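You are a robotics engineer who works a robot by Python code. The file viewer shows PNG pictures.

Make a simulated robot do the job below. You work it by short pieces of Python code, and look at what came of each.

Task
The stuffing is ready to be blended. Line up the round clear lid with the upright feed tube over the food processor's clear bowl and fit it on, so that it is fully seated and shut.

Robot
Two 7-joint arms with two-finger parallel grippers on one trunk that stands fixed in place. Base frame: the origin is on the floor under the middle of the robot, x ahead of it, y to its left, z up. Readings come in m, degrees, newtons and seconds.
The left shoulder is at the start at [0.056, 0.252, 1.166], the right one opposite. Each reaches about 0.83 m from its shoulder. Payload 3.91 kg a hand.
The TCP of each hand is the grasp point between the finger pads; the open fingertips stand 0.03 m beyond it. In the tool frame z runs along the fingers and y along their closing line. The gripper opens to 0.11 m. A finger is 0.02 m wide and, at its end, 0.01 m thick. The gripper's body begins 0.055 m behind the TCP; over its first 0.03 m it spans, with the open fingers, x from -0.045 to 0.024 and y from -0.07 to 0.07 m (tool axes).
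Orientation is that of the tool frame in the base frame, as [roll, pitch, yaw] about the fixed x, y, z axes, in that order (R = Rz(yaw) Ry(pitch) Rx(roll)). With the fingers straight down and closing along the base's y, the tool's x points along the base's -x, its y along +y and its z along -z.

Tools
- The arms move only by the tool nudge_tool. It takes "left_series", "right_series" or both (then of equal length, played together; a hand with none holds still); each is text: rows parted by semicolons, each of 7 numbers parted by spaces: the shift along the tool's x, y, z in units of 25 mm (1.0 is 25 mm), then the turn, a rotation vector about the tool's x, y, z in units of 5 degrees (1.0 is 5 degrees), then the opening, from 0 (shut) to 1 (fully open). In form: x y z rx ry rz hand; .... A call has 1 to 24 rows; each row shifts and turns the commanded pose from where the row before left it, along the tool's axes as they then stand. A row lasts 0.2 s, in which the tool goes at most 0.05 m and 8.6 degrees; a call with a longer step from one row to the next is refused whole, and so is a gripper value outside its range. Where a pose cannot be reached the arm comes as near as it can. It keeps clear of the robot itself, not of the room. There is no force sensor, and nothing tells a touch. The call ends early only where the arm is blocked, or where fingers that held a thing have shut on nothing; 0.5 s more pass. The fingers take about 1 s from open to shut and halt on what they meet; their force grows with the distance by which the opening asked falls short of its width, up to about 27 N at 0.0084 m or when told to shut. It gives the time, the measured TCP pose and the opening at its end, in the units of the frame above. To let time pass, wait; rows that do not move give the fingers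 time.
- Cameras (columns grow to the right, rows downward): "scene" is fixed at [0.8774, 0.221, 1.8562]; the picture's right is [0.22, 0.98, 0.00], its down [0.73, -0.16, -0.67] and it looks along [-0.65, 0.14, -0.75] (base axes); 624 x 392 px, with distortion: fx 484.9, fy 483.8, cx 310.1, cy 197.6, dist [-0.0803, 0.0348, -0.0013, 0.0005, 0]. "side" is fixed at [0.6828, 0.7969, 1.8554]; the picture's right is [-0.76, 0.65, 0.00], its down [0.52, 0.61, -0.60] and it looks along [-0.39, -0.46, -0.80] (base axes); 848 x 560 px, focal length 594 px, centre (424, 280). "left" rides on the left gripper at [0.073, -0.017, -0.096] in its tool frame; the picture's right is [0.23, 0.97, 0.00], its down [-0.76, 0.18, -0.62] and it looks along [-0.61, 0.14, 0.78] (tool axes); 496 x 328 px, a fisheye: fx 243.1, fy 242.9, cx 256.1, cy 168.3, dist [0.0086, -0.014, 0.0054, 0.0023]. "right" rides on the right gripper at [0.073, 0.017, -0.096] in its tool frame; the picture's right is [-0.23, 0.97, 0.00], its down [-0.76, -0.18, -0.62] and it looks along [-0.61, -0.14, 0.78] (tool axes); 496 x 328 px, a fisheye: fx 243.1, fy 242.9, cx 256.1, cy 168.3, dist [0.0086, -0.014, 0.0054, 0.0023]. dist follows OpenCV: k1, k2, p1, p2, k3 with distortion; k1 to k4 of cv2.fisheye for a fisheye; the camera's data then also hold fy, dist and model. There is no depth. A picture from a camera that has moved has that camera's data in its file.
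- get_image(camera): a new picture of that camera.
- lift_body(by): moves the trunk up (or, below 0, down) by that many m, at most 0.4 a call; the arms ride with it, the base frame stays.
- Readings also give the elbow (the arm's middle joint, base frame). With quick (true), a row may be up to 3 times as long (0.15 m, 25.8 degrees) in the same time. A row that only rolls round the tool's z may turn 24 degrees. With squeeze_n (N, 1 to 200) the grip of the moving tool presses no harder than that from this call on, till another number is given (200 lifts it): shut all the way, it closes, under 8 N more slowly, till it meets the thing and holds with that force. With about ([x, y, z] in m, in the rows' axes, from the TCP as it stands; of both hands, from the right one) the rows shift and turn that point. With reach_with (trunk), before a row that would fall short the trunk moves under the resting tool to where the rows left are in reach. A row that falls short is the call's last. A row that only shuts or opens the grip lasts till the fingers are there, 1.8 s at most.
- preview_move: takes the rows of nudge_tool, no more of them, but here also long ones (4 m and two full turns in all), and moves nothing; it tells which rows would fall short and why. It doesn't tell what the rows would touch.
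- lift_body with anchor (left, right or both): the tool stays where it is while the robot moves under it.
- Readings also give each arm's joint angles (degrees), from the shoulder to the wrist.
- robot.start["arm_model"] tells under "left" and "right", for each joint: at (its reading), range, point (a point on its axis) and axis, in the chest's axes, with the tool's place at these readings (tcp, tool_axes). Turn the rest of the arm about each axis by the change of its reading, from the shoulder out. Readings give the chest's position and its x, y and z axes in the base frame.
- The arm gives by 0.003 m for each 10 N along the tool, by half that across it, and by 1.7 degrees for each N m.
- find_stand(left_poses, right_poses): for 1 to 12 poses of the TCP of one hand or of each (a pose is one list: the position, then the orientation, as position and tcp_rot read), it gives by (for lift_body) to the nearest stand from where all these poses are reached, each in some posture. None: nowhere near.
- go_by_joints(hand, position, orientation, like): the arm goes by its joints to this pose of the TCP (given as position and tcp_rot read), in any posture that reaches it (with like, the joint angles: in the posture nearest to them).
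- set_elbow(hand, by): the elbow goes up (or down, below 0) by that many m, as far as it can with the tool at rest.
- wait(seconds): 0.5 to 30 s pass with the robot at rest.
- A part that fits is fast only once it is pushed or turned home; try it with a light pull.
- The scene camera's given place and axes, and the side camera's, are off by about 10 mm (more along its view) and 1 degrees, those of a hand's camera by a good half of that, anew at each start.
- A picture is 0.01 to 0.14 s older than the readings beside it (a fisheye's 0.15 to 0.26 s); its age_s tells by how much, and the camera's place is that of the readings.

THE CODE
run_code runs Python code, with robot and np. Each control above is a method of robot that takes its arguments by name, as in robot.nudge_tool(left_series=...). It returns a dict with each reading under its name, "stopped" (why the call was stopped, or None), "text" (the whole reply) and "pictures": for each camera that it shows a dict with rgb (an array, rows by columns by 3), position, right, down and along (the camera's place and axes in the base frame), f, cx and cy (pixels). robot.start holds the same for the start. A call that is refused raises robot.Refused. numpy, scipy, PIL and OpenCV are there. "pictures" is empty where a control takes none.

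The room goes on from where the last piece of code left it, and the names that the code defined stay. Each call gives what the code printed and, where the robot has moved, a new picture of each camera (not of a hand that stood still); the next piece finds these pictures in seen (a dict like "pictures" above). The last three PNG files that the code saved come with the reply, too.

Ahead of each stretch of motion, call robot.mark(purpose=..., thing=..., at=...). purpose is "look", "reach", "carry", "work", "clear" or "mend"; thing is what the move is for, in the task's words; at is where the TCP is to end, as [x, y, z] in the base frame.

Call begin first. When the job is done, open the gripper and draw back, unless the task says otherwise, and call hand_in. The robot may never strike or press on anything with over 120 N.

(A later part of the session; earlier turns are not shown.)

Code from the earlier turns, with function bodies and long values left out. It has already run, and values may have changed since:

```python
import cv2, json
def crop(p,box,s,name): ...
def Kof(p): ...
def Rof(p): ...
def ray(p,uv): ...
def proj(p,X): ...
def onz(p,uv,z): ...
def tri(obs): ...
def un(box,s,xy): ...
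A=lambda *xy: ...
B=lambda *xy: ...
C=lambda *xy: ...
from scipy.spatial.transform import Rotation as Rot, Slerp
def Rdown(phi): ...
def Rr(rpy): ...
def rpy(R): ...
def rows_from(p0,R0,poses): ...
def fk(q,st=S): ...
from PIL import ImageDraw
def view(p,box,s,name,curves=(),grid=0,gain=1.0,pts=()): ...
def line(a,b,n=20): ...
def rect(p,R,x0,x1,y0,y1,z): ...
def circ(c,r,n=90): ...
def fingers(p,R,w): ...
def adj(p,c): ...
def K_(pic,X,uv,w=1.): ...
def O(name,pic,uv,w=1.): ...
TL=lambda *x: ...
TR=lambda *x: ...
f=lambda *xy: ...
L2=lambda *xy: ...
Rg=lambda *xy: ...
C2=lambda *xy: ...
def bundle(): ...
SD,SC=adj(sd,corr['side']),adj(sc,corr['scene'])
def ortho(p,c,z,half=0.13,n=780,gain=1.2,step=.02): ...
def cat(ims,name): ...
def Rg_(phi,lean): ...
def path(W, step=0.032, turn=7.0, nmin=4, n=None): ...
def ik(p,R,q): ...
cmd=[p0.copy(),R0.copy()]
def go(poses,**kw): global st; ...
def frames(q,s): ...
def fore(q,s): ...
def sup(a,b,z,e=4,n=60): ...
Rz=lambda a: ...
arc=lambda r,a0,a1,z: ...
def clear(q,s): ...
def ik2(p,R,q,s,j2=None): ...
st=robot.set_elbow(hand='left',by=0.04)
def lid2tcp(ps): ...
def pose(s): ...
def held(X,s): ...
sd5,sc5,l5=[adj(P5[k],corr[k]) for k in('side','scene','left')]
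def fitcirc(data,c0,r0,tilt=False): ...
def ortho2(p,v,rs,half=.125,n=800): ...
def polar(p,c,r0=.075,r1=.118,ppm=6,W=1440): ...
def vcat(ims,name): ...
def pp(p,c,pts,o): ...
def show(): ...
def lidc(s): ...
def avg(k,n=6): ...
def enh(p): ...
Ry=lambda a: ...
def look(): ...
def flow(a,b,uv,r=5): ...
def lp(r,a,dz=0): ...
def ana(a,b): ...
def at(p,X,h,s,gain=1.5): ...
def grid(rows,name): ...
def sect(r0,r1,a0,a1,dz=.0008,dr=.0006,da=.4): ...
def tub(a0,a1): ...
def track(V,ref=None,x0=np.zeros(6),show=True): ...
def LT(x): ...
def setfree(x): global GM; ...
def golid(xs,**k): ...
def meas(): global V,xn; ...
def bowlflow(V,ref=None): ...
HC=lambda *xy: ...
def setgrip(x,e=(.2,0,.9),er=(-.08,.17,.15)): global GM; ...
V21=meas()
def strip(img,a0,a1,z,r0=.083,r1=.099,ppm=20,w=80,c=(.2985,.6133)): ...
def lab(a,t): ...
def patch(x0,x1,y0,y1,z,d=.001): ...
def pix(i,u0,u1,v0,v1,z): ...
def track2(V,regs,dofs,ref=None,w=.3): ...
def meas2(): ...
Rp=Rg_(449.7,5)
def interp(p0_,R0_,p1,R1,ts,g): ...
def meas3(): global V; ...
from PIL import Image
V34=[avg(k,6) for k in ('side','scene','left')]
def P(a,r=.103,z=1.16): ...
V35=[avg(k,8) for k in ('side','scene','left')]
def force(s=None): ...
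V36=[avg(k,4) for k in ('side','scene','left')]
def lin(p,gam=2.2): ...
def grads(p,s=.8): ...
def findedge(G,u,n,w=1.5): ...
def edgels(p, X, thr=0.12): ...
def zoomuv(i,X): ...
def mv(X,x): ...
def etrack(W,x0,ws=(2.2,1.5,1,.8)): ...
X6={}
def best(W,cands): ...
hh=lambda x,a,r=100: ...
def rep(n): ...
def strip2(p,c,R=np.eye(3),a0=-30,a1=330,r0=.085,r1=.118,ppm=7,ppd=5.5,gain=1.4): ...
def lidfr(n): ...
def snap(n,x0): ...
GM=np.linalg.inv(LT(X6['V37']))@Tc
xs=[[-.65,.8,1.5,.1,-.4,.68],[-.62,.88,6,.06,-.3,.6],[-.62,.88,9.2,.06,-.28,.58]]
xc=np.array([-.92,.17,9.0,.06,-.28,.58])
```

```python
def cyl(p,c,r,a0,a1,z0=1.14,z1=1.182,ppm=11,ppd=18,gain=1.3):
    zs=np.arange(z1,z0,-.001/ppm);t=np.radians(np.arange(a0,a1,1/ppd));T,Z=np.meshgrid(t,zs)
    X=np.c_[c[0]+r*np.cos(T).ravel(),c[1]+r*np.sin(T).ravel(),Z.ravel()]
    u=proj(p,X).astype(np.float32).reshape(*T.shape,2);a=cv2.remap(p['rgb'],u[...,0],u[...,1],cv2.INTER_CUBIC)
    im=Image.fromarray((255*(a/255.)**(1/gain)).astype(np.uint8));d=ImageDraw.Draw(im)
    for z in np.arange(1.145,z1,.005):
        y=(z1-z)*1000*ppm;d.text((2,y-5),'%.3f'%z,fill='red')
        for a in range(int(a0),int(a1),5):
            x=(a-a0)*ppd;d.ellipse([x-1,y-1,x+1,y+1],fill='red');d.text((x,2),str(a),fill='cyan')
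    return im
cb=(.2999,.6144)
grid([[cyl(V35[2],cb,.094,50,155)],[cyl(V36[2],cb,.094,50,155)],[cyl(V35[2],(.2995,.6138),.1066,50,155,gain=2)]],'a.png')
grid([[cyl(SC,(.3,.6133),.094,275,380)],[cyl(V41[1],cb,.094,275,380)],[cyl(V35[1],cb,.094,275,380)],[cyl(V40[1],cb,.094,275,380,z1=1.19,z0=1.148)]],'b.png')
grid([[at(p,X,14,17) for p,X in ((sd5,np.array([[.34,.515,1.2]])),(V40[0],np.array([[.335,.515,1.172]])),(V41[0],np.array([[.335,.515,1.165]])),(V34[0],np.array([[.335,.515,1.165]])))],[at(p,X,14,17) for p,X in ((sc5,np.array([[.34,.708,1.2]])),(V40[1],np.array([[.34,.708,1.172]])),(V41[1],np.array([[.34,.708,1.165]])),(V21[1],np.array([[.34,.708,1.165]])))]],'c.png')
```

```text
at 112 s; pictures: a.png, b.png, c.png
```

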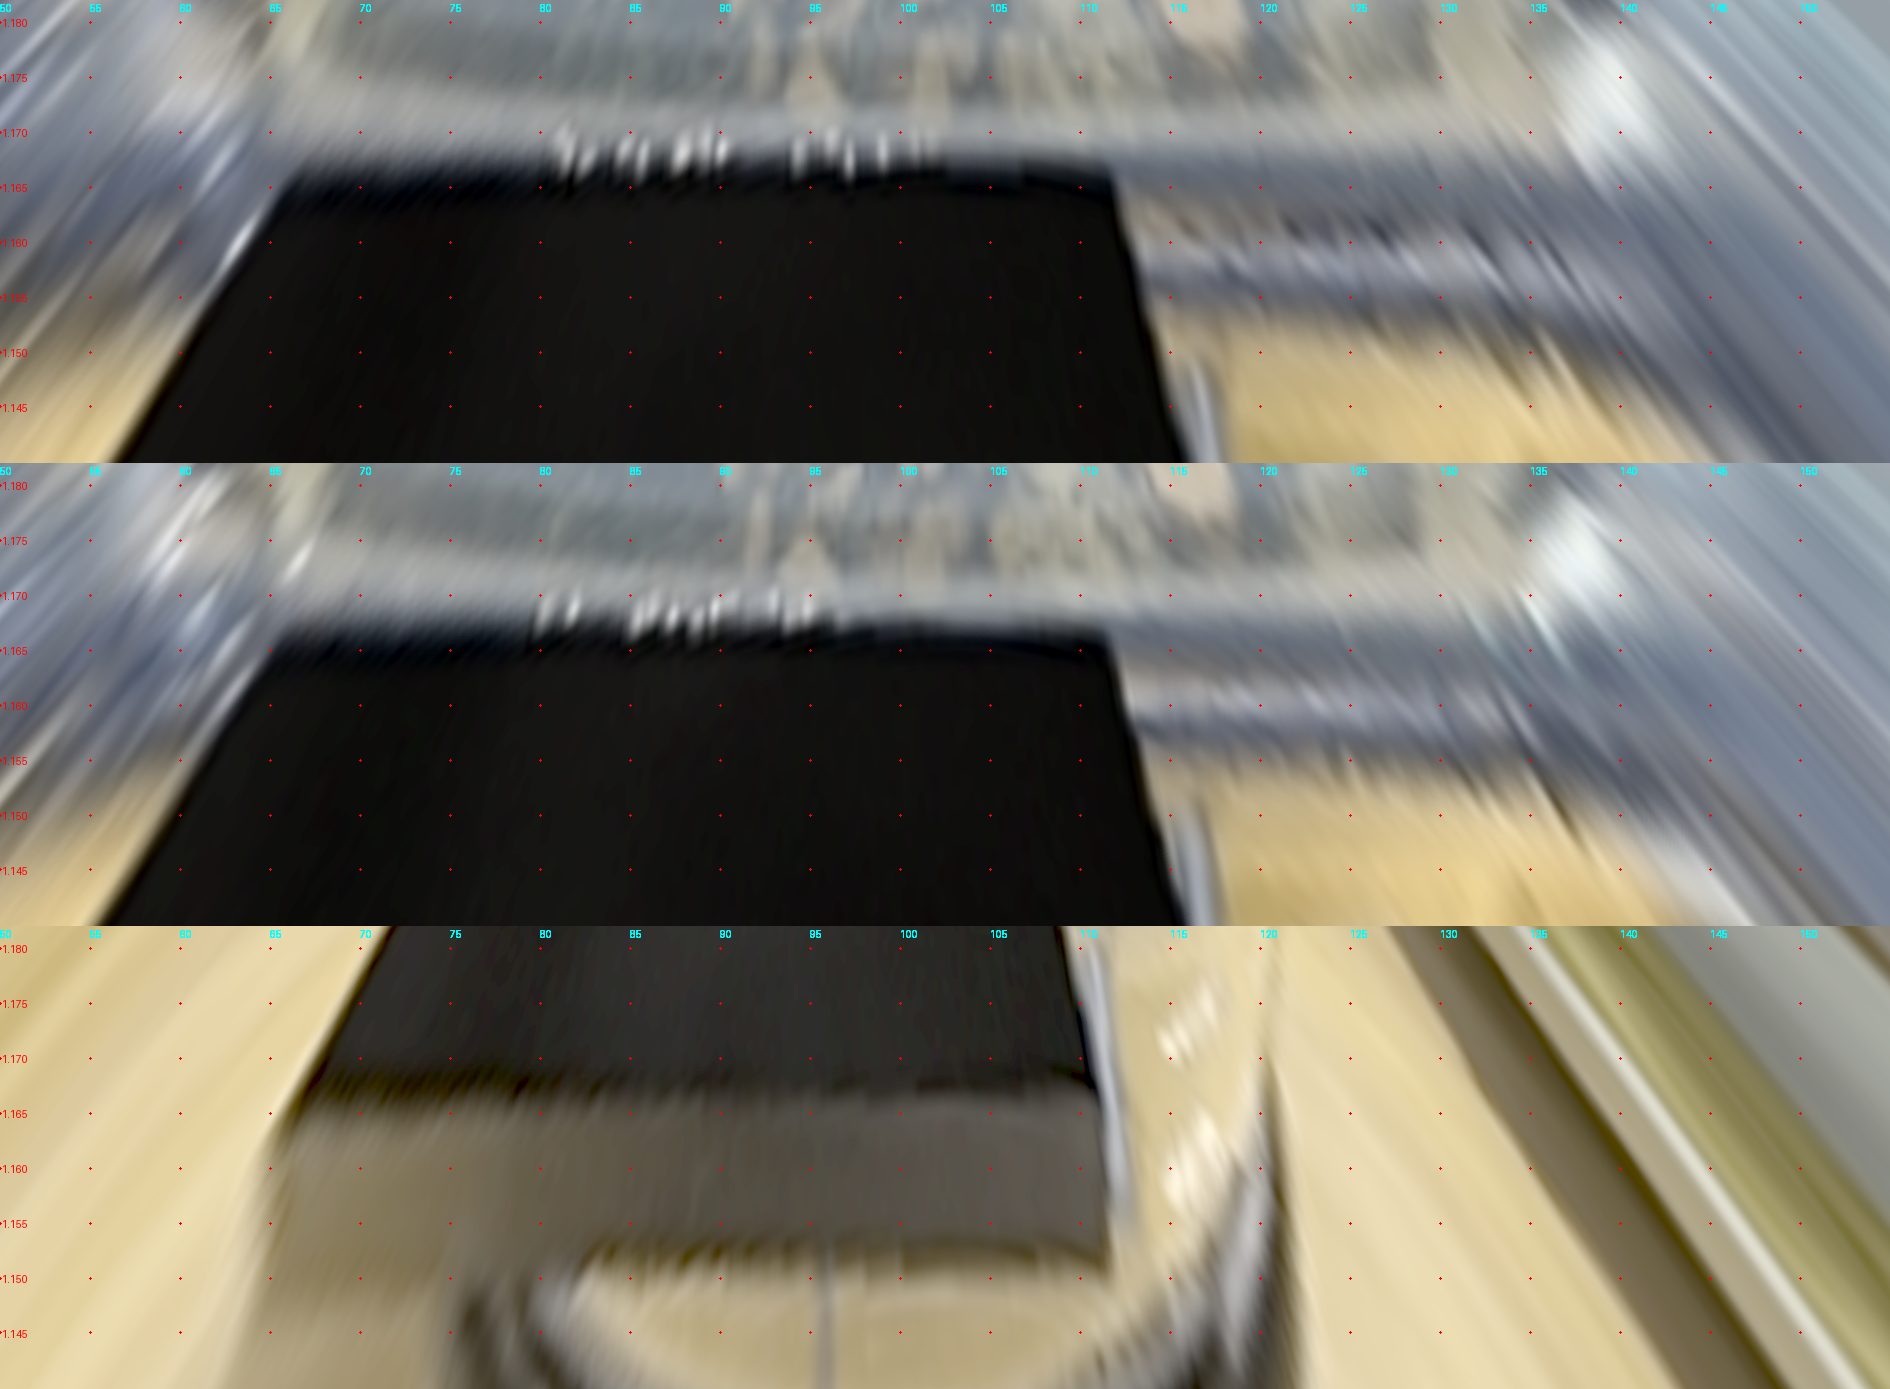

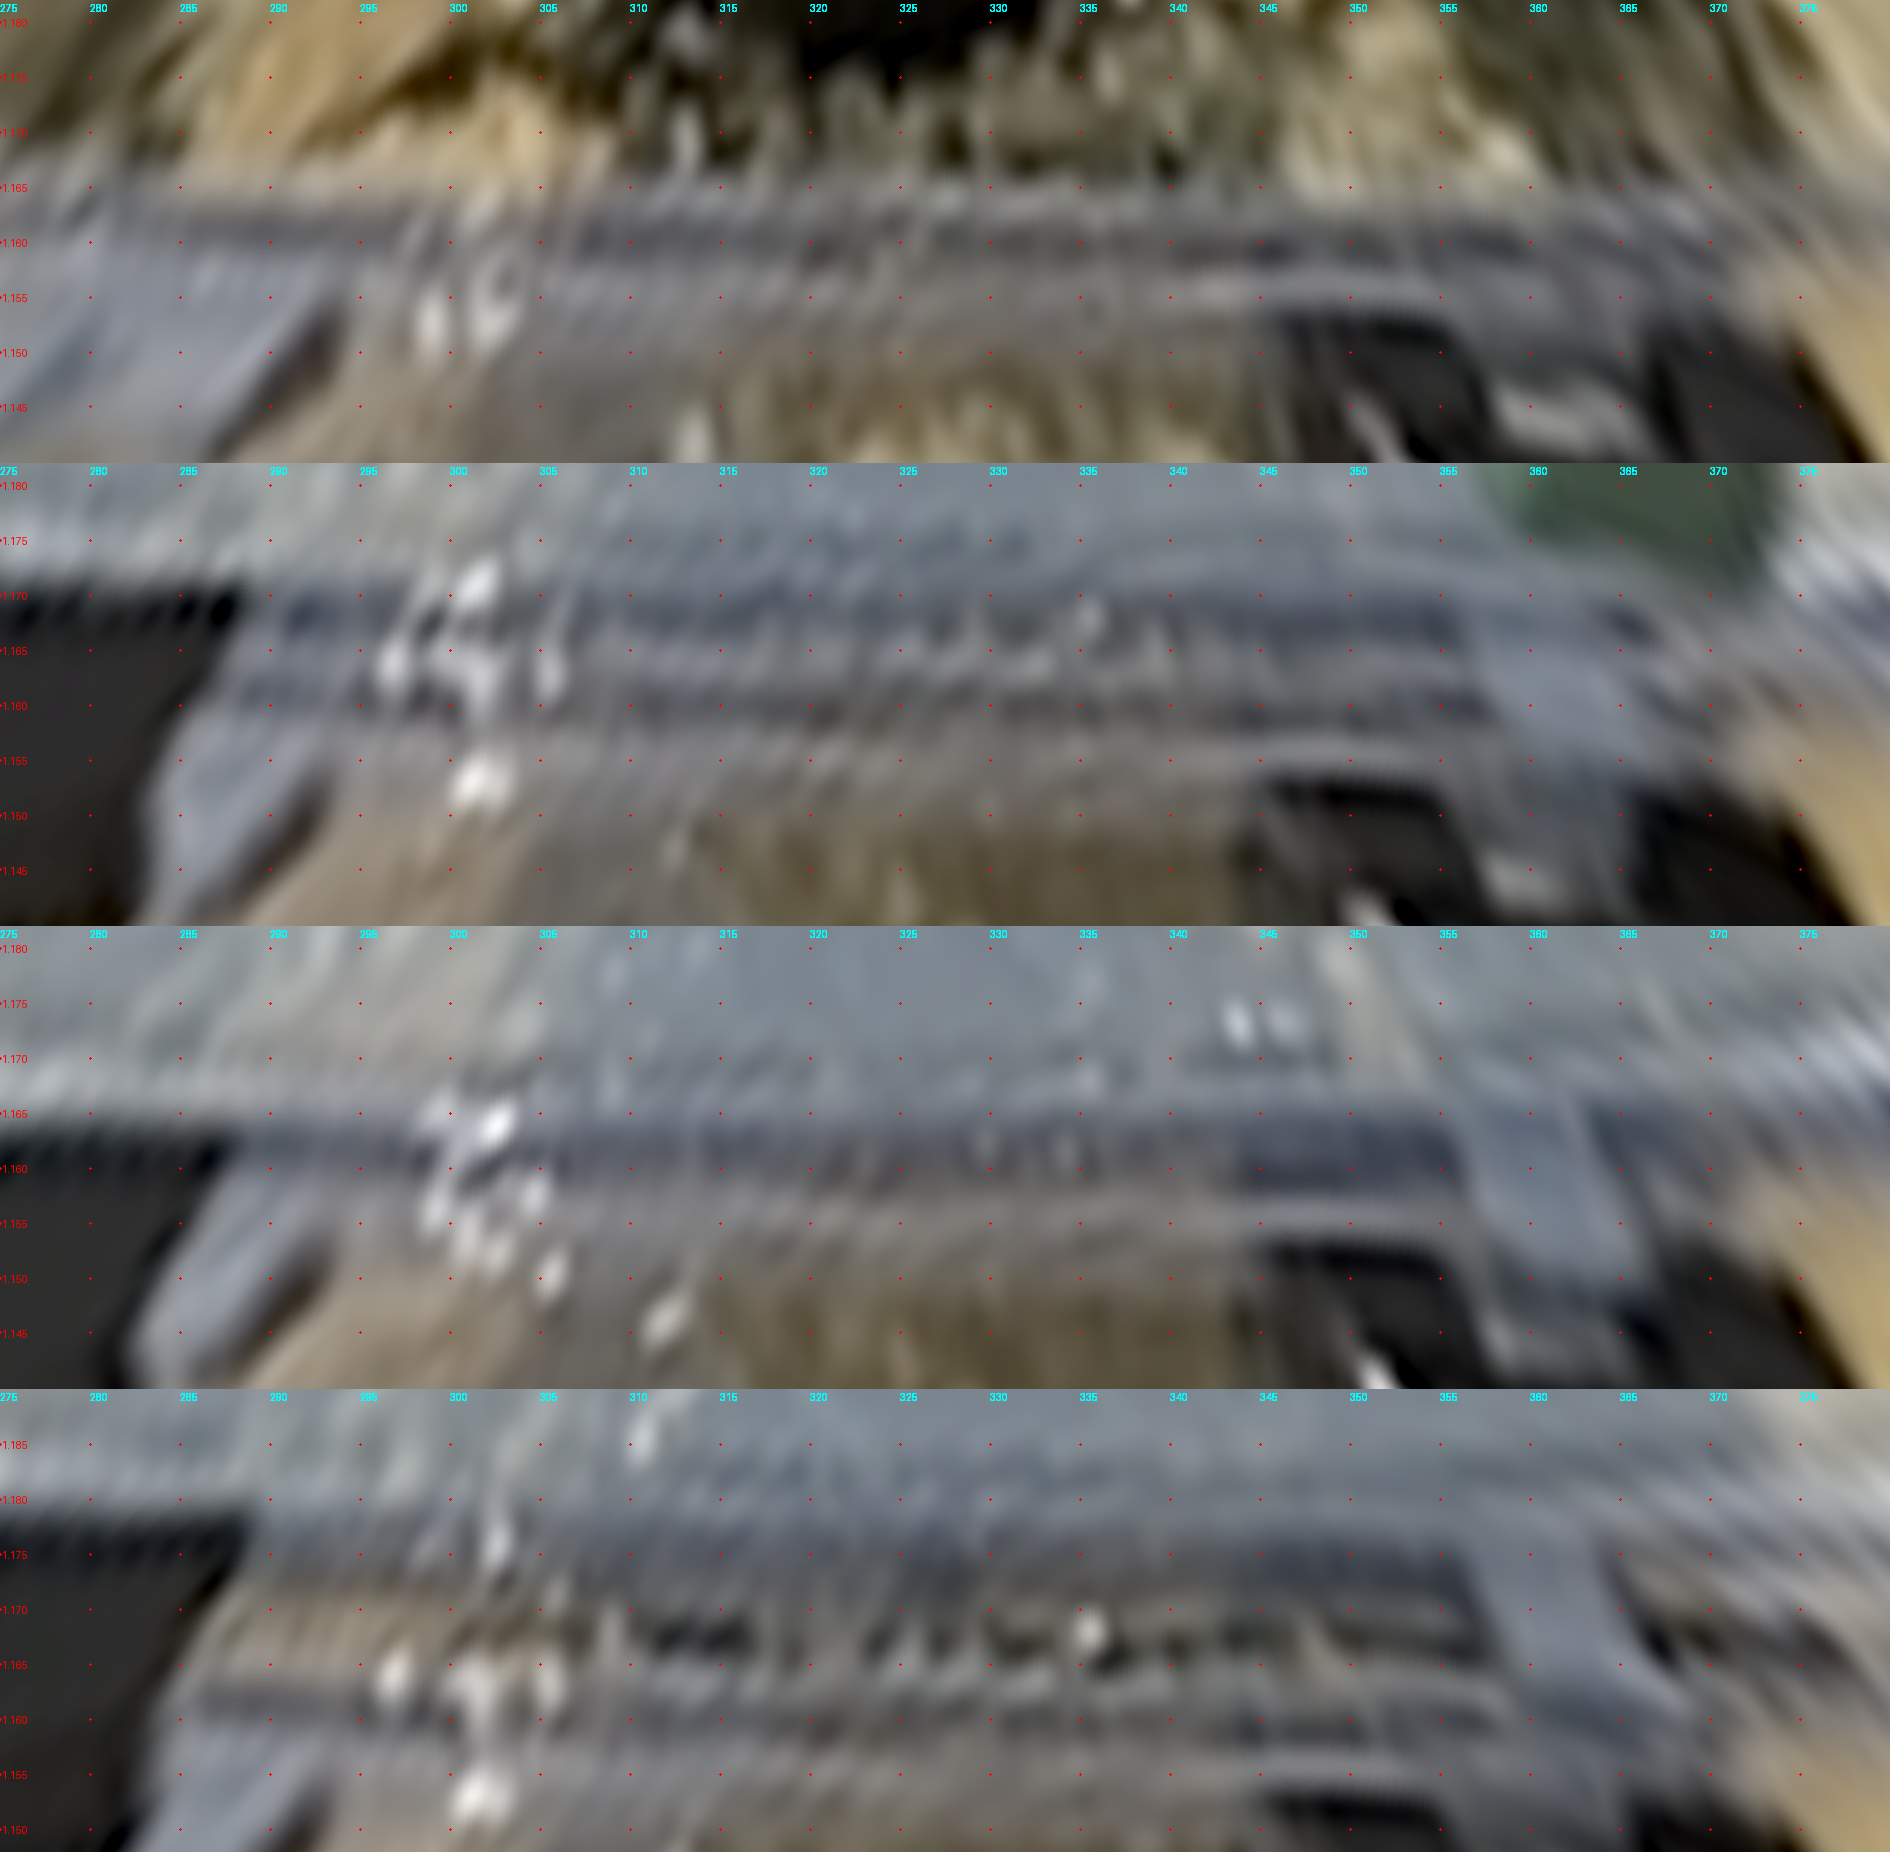

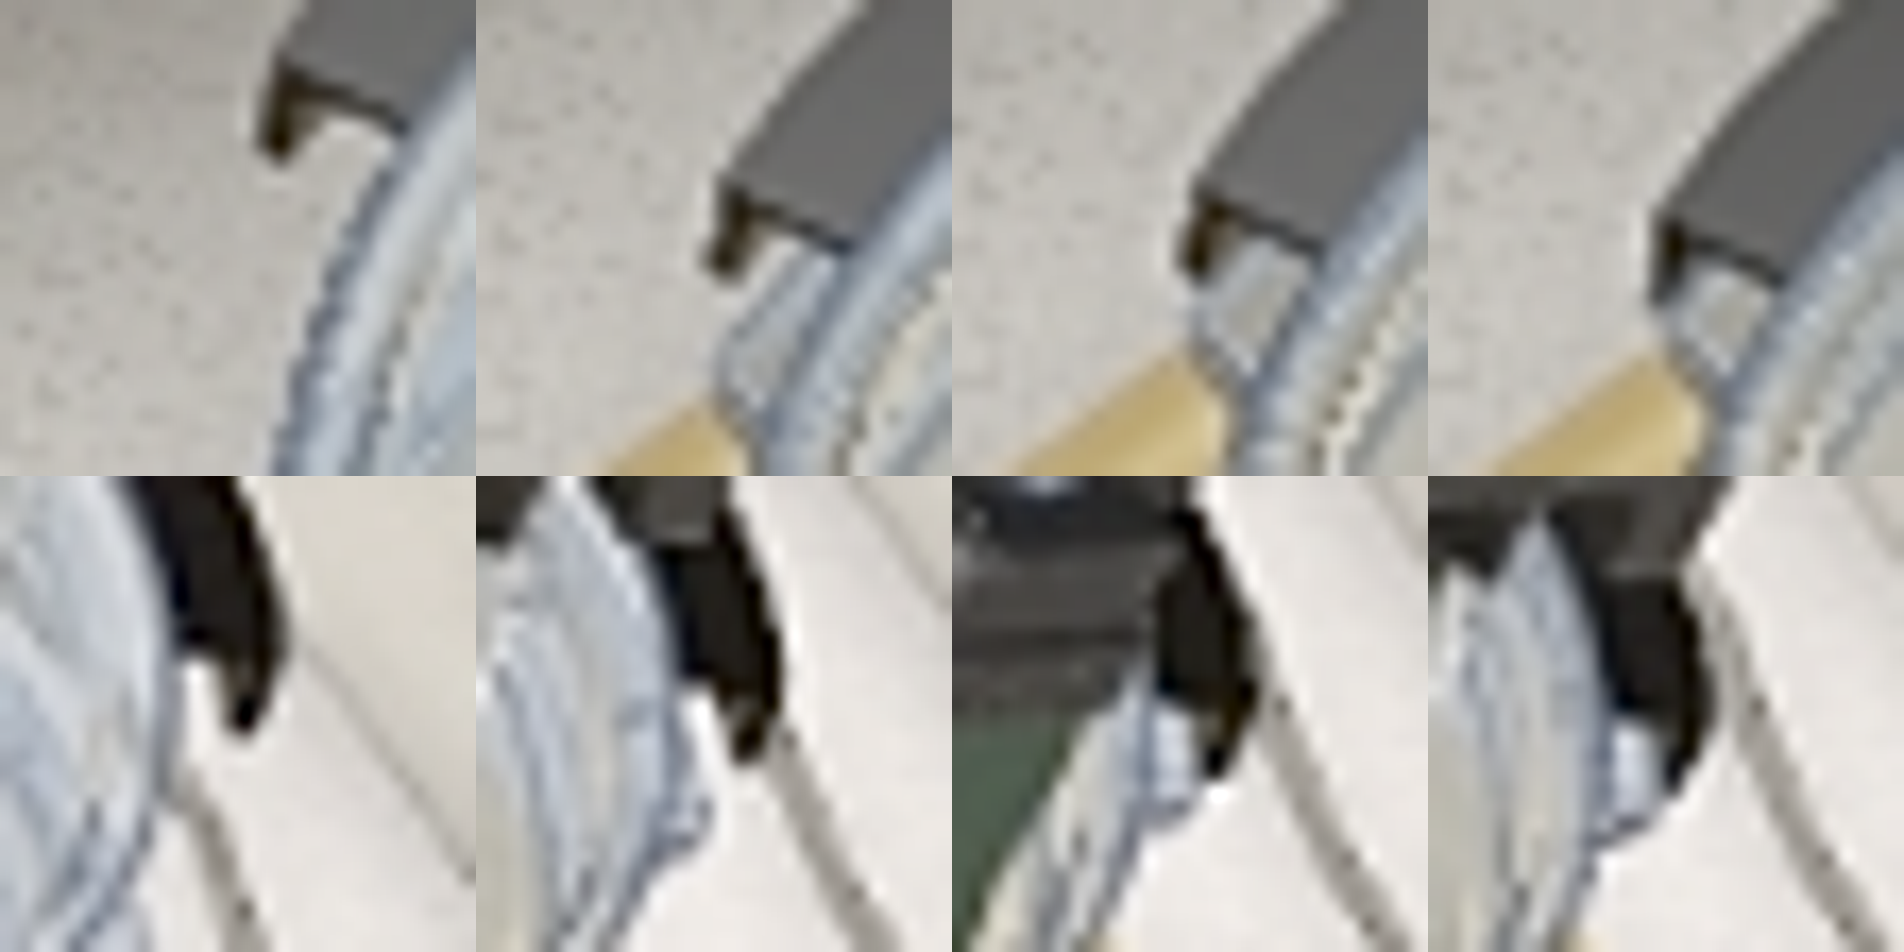

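```python
st0=st;e0=np.array([0,.0005,.0003])
Rq=Rg_(449.7,6);Ryd=lambda a:Rot.from_euler('y',a,degrees=True).as_matrix()
ps=[(np.array([.338,.612,1.224]),Rq,1),(np.array([.327,.608,1.218]),Rq,1),(np.array([.3215,.6062,1.210]),Rq,1),(np.array([.3212,.606,1.2048]),Rq,1)]
for t in(.2,.4,.6,.75,.88,1): ps.append((np.array([.3212+.001*t,.606+.0036*t,1.2048-.0248*t]),Ryd(-2.4*t)@Rq,1))
robot.mark(purpose='work',thing='clear lid, press it home at its middle',at=[.321,.606,1.1995])
go(ps);force()
snap('V42',X6['V41'])
```

```text
time: 114.4
left_position: [0.3205, 0.6047, 1.2047]
left_tcp_rot: [179.8, 4.7, 89.7]
left_gripper_width: 0.1093
left_joint angles: [38.0, 128.7, -20.1, 85.6, -47.9, 92.2, 73.8]
left_elbow: [0.0334, 0.5174, 1.3692]
right_position: [0.3638, 0.0016, 1.3445]
right_tcp_rot: [179.9, 0.1, 180.0]
right_gripper_width: 0.1101
right_joint angles: [153.6, 6.4, -74.9, 75.1, -53.0, 115.1, -97.3]
right_elbow: [0.306, -0.2598, 1.3871]
left joints allow a turn about the tool's z of: [260.0, -110.0]
trunk travel left (down, up): [-0.427, 0.087]
chest position: [0.0363, -0.003, 1.1758]
chest axes: [[0.9159, 0.0014, -0.4014], [0.0, 1.0, 0.0034], [0.4014, -0.0031, 0.9159]]
err mm [-1.7 -4.9 24.7] deg [1.2983 2.194  0.0458]
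trunk give [-1.2 -3.9  4.9] arm give [-0.5 -1.5 19.5] force on lid [  0.7  16.5 -66.4]
V42 rel -0.71  0.08 yaw  1.19 | z -0.03 rx  0.12 ry -0.41 |   0.7   0.4  -0.1  -0.7  -0.5   0.0 | rms 0.09
    bowl [-0.1   0.95 -0.78] lid [-0.89  1.01 -0.03  0.12 -0.41  0.41] base [-0.12 -0.01]
at 116 s; pictures: scene, right, left, side, a.png
```

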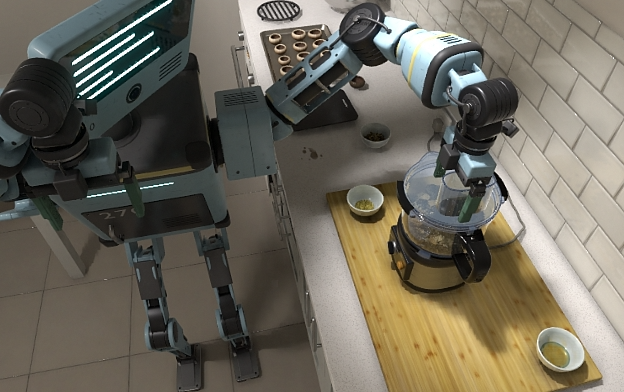

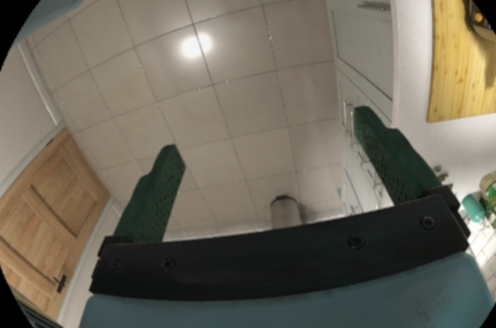

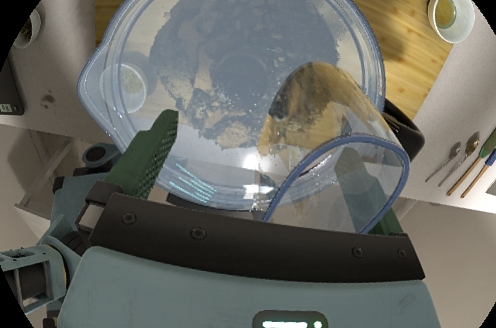

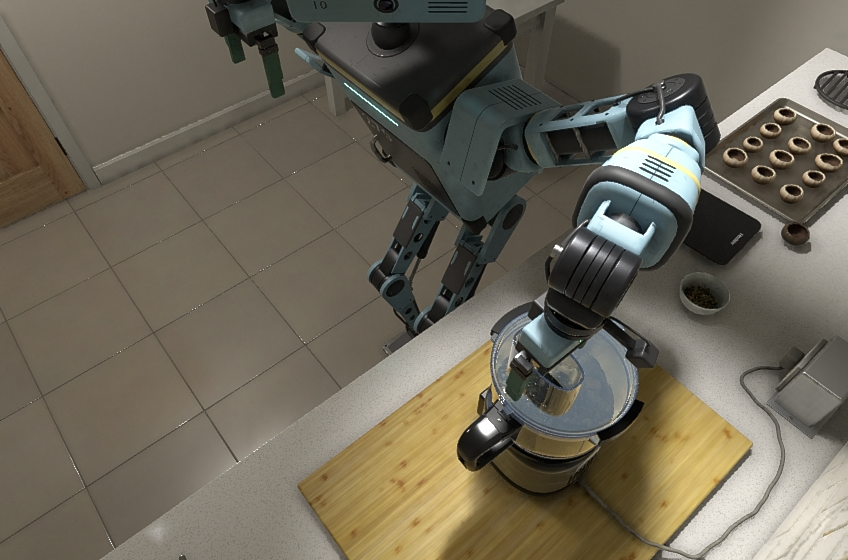

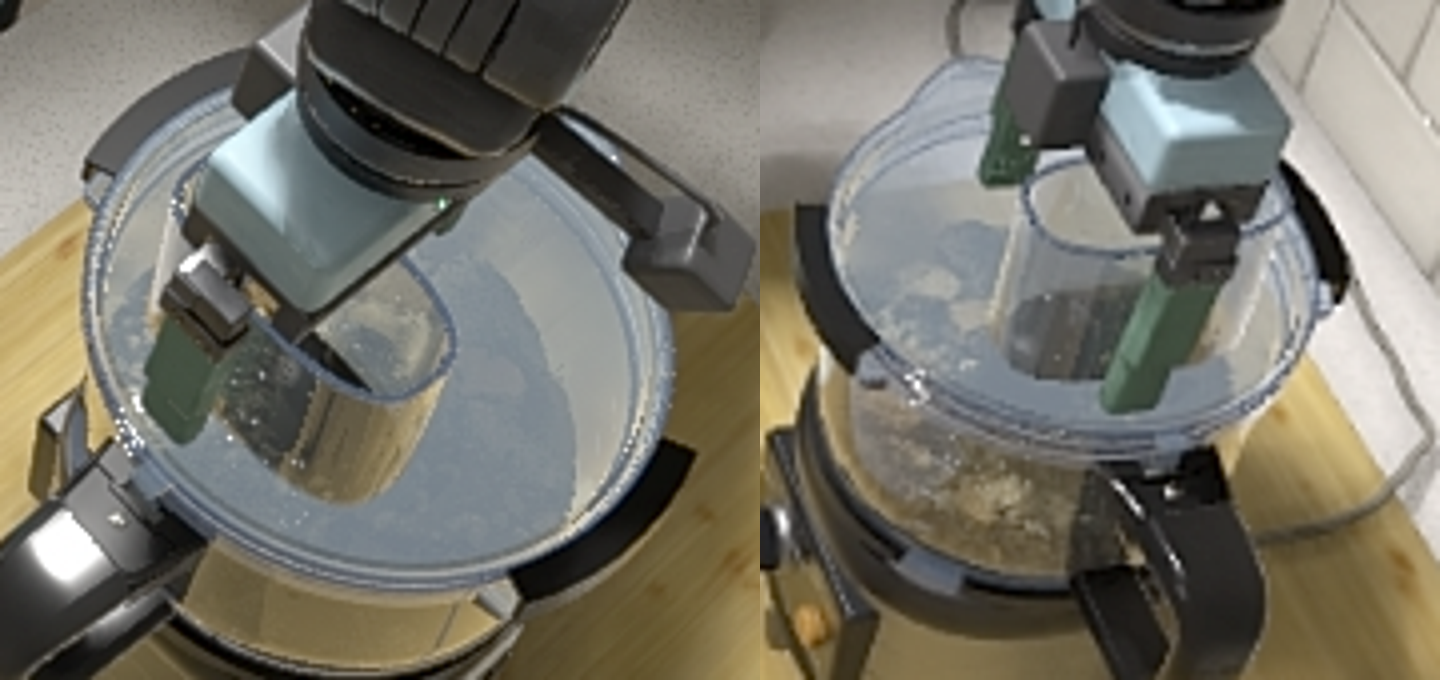

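```python
ps=[(np.array([.3217,.608,1.192]),Ryd(-1.2)@Rq,1),(np.array([.3212,.6062,1.2055]),Rq,1)]
ps+=path([[.3212,.6062,1.2055,449.7,6,1],[.3215,.615,1.2125,449.7,6,1],[.3215,.665,1.213,449.7,5,1],[.310,.682,1.212,449.7,5,.8],[.300,.683,1.208,449.7,5,.45]],step=.018)
robot.mark(purpose='reach',thing='clear lid, beside its wall-side clip',at=[.300,.683,1.208])
go(ps);st0=st
robot.mark(purpose='work',thing='clear lid, ease its wall-side clip over the lug',at=[.300,.685,1.201])
go([(np.array(p),Rp,.45) for p in ([.3,.683,1.2035],[.3,.6845,1.2025],[.3,.686,1.202],[.3,.6865,1.2005])]);force()
snap('V43',[-.8,1.7,-2.1,-1.1,-.5,.4])
```

```text
time: 118.2
left_position: [0.3007, 0.6847, 1.2094]
left_tcp_rot: [-180.0, 5.2, 89.6]
left_gripper_width: 0.0501
left_joint angles: [35.9, 124.7, -21.1, 69.5, -51.5, 98.6, 61.3]
left_elbow: [0.046, 0.5317, 1.3498]
right_position: [0.3648, 0.005, 1.3445]
right_tcp_rot: [179.9, 0.1, -180.0]
right_gripper_width: 0.1101
right_joint angles: [153.9, 6.3, -74.7, 74.7, -52.9, 115.4, -97.3]
right_elbow: [0.3058, -0.2598, 1.3896]
left joints allow a turn about the tool's z of: [240.0, -130.0]
trunk travel left (down, up): [-0.427, 0.087]
chest position: [0.0371, -0.0002, 1.1728]
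chest axes: [[0.9144, 0.0, -0.4049], [0.0, 1.0, -0.0001], [0.4049, 0.0001, 0.9144]]
err mm [0.7 1.7 1.4] deg [-0.2     0.0012 -0.1   ]
time: 119.4
left_position: [0.2996, 0.6869, 1.2005]
left_tcp_rot: [-180.0, 5.2, 89.6]
left_gripper_width: 0.0501
left_joint angles: [35.9, 124.1, -21.7, 69.4, -51.9, 98.0, 60.9]
left_elbow: [0.0462, 0.5324, 1.3456]
right_position: [0.365, 0.0045, 1.3441]
right_tcp_rot: [179.9, 0.1, -180.0]
right_gripper_width: 0.1101
right_joint angles: [153.9, 6.3, -74.7, 74.8, -52.9, 115.3, -97.3]
right_elbow: [0.3058, -0.2598, 1.3896]
left joints allow a turn about the tool's z of: [240.0, -130.0]
trunk travel left (down, up): [-0.427, 0.087]
chest position: [0.0372, -0.0006, 1.1728]
chest axes: [[0.9143, 0.0001, -0.4049], [0.0, 1.0, 0.0003], [0.4049, -0.0002, 0.9143]]
err mm [-0.4  0.4  0. ] deg [-0.2     0.0012 -0.1   ]
trunk give [ 0.1 -0.4  0.3] arm give [-0.5  0.3 -0.6] force on lid [ 3.2 -2.3  2. ]
V43 rel -0.70  0.31 yaw  1.05 | z -2.11 rx -1.14 ry -0.44 |  -1.3  -3.6  -4.2  -2.9  -0.6   0.0 | rms 0.10
    bowl [-0.09  1.16 -0.69] lid [-0.87  1.69 -2.11 -1.14 -0.44  0.36] base [-0.1  -0.02]
at 121 s; pictures: scene, right, left, side, a.png
```

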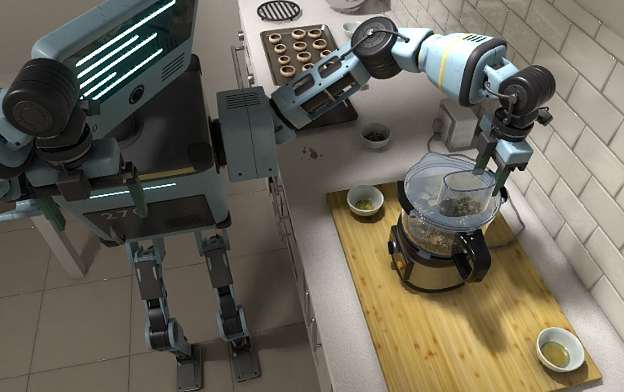

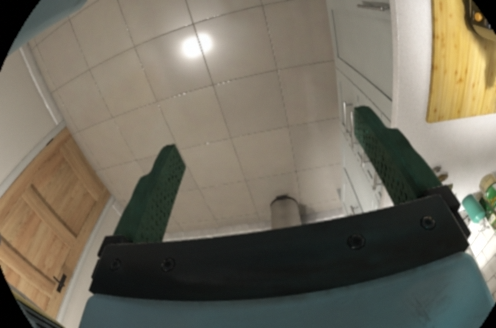

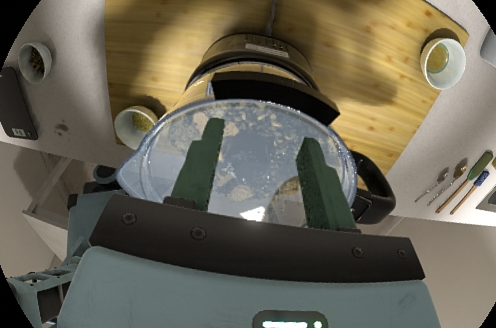

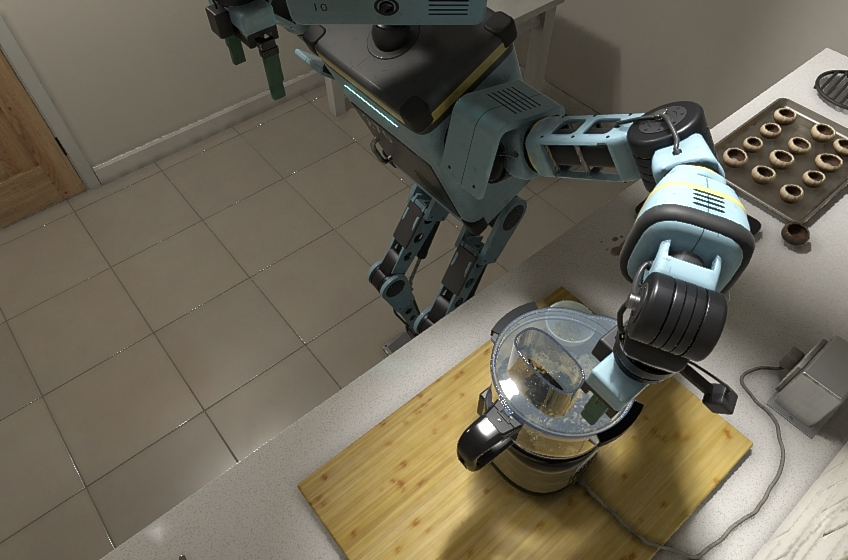

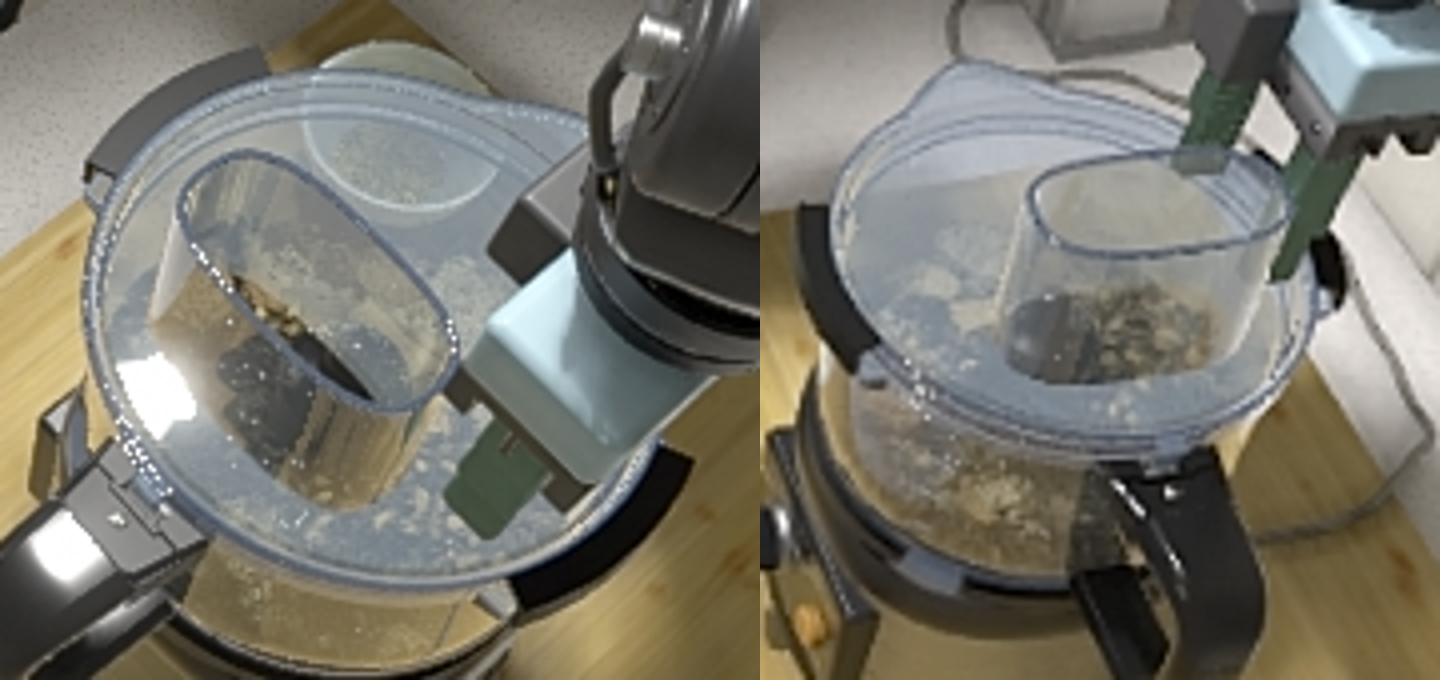

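```python
robot.mark(purpose='work',thing='clear lid, press its wall-side clip home',at=[.300,.686,1.198])
go([(np.array(p),Rp,.45) for p in ([.3,.6863,1.197],[.3002,.6865,1.192],[.3004,.6868,1.187],[.3006,.687,1.1825])]);force()
snap('V44',[-.8,1.7,-3,-1.7,-.5,.4])
cb=(.2999,.6144)
grid([[cyl(W[2],cb,.094,50,155)] for W in(V36,V43,V44)],'b.png')
```

```text
time: 121.9
left_position: [0.2997, 0.6857, 1.1981]
left_tcp_rot: [179.9, 3.9, 89.7]
left_gripper_width: 0.0501
left_joint angles: [36.5, 124.2, -22.4, 70.6, -52.8, 96.5, 61.5]
left_elbow: [0.0422, 0.5319, 1.3434]
right_position: [0.3643, 0.0034, 1.3438]
right_tcp_rot: [179.8, 0.1, -180.0]
right_gripper_width: 0.1101
right_joint angles: [153.8, 6.3, -74.8, 74.9, -52.9, 115.2, -97.3]
right_elbow: [0.3058, -0.2598, 1.3896]
left joints allow a turn about the tool's z of: [240.0, -130.0]
trunk travel left (down, up): [-0.427, 0.087]
chest position: [0.0369, -0.0014, 1.1742]
chest axes: [[0.9149, 0.0007, -0.4037], [0.0, 1.0, 0.0018], [0.4037, -0.0016, 0.9149]]
err mm [-0.9 -1.3 15.6] deg [ 1.0995 -0.1055  0.0078]
trunk give [-0.2 -1.2  3. ] arm give [-0.7 -0.6 12.3] force on lid [  4.5   7.3 -41.3]
V44 rel -0.68  0.36 yaw  1.21 | z -2.94 rx -1.73 ry -0.71 |  -1.7  -5.2  -6.2  -4.2  -0.6   0.3 | rms 0.12
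    bowl [-0.01  1.16 -0.68] lid [-0.83  1.85 -2.94 -1.73 -0.71  0.53] base [-0.1  -0.02]
at 123 s; pictures: scene, side, a.png, b.png
```

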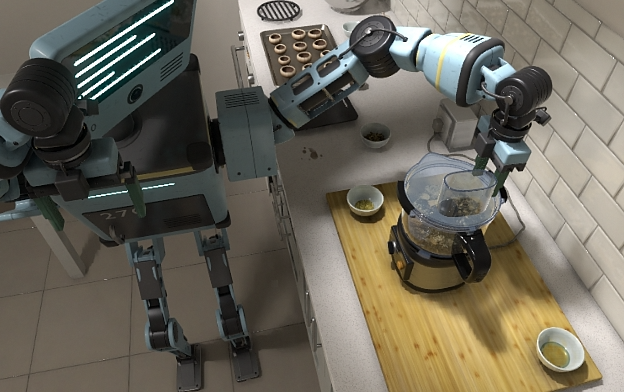

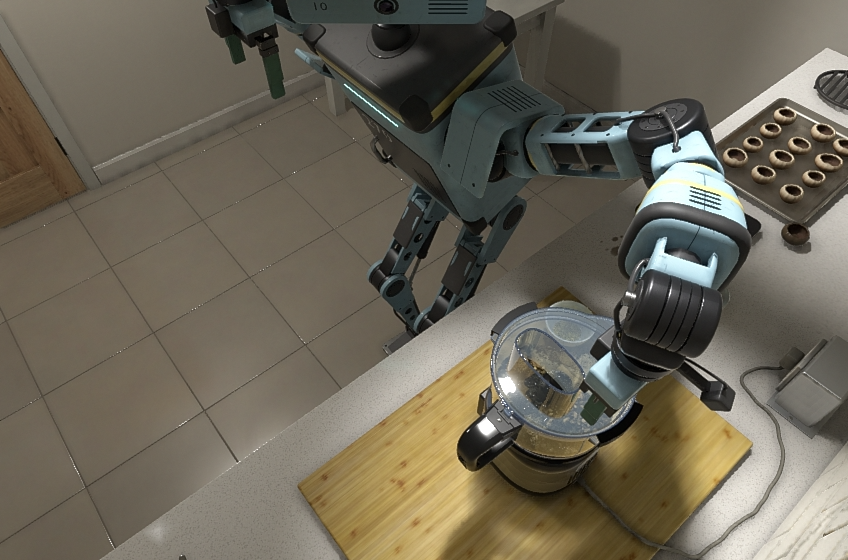

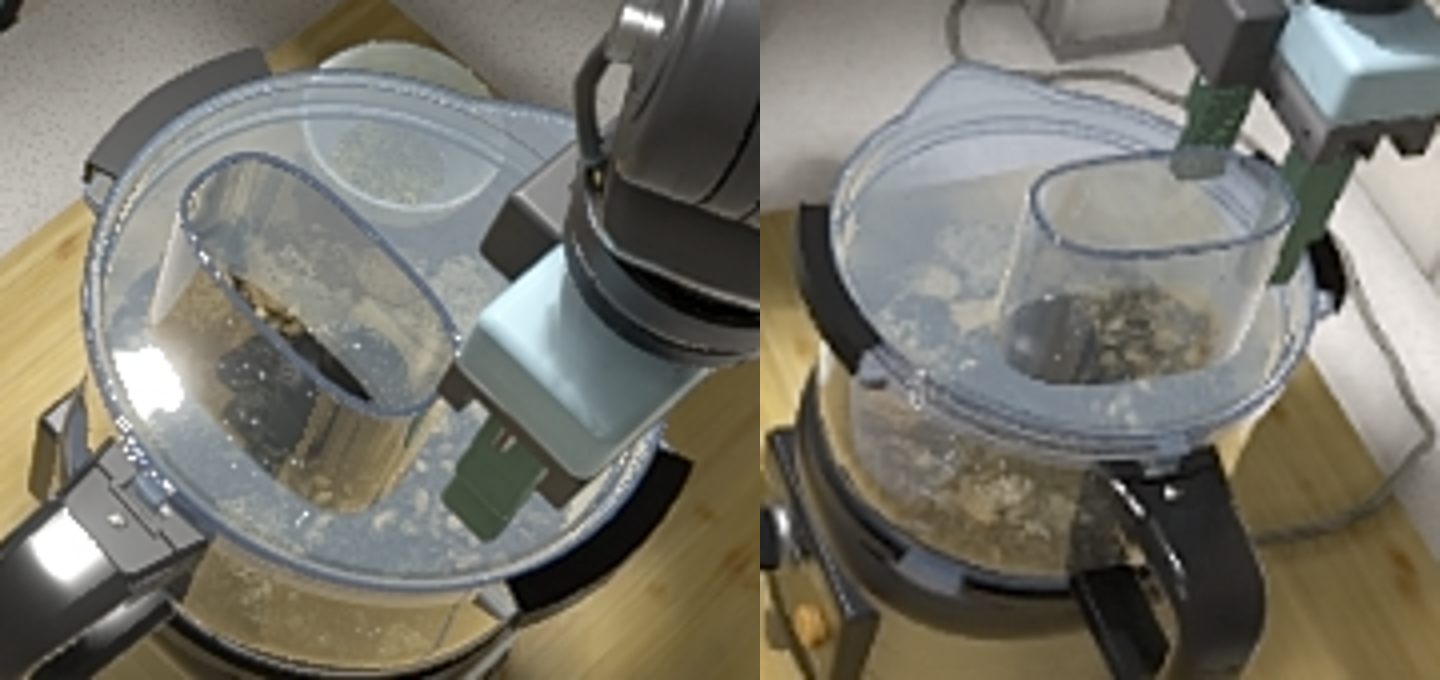

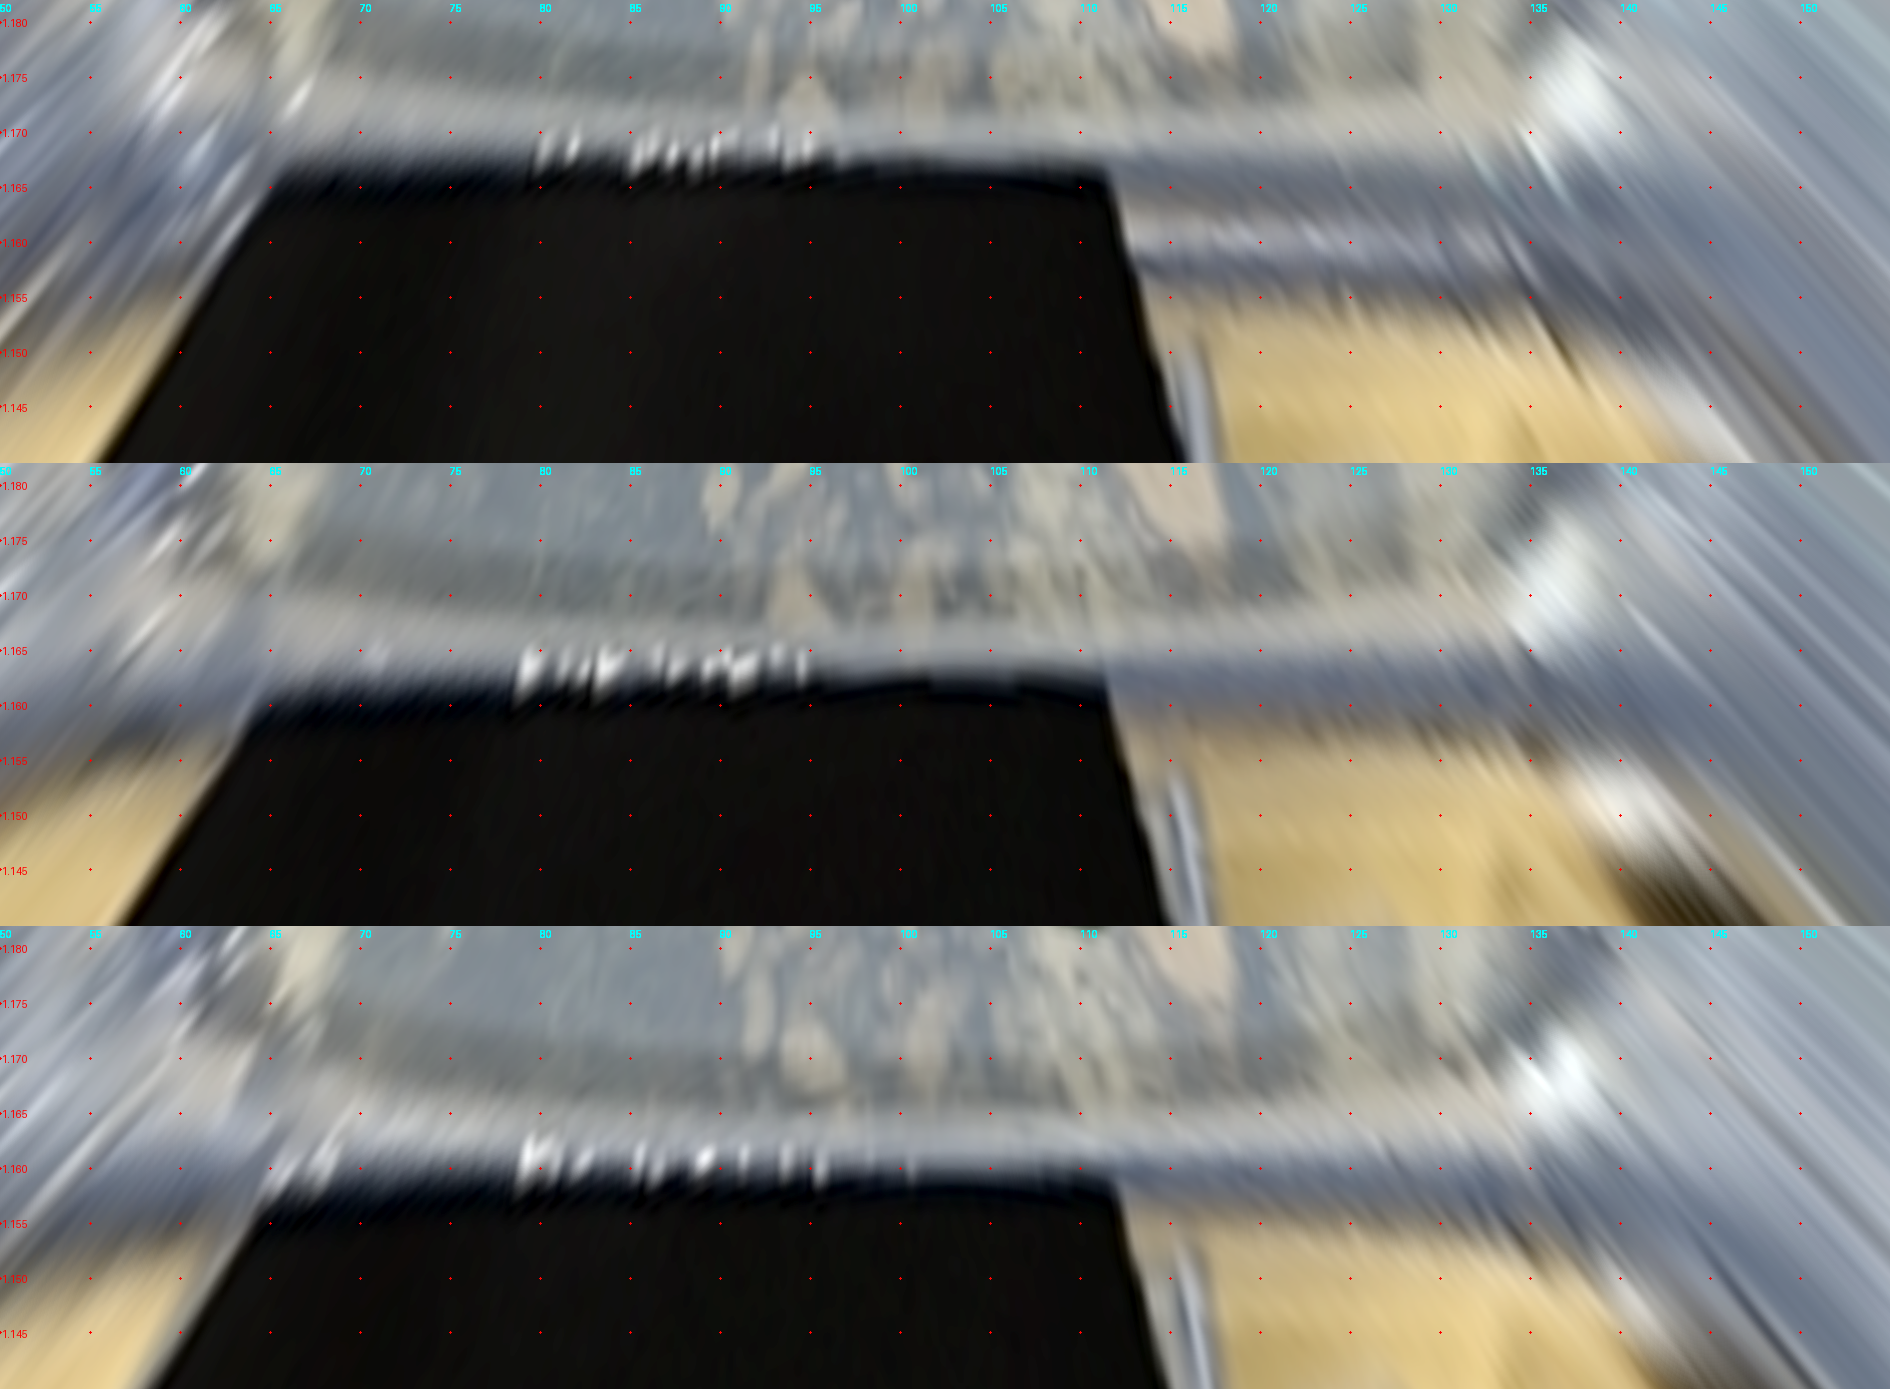

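```python
robot.mark(purpose='work',thing='clear lid, slide it so the near clip clears its lug',at=[.300,.683,1.198])
go([(np.array(p),Rp,.45) for p in ([.3005,.6845,1.1835],[.3004,.682,1.185],[.3003,.6795,1.187],[.3003,.678,1.1885])]);force()
snap('V45',X6['V44']-[0,1.5,0,0,0,0])
```

```text
time: 124.5
left_position: [0.299, 0.6828, 1.1998]
left_tcp_rot: [179.9, 3.3, 89.6]
left_gripper_width: 0.0501
left_joint angles: [37.6, 125.0, -23.0, 72.8, -52.9, 95.9, 62.7]
left_elbow: [0.0413, 0.532, 1.3437]
right_position: [0.364, 0.0042, 1.3441]
right_tcp_rot: [179.9, 0.1, -180.0]
right_gripper_width: 0.1101
right_joint angles: [153.9, 6.3, -74.7, 74.8, -52.9, 115.3, -97.3]
right_elbow: [0.3058, -0.2598, 1.3896]
left joints allow a turn about the tool's z of: [240.0, -130.0]
trunk travel left (down, up): [-0.427, 0.087]
chest position: [0.0375, -0.0001, 1.1738]
chest axes: [[0.9147, 0.0, -0.4042], [0.0, 1.0, 0.0], [0.4042, 0.0, 0.9147]]
err mm [-1.3  4.8 11.3] deg [ 1.6994 -0.1101 -0.0928]
trunk give [0.4 0.1 1.3] arm give [-1.7  4.2  9.7] force on lid [ 11.3 -25.2 -31.5]
V45 rel -0.78  0.22 yaw  1.29 | z -3.14 rx -1.68 ry -0.64 |  -2.0  -5.4  -6.3  -4.2  -0.9  -0.0 | rms 0.12
    bowl [-0.14  0.92 -0.67] lid [-1.04  1.46 -3.14 -1.68 -0.64  0.62] base [-0.12 -0.06]
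at 126 s; pictures: scene, left, side, a.png
```

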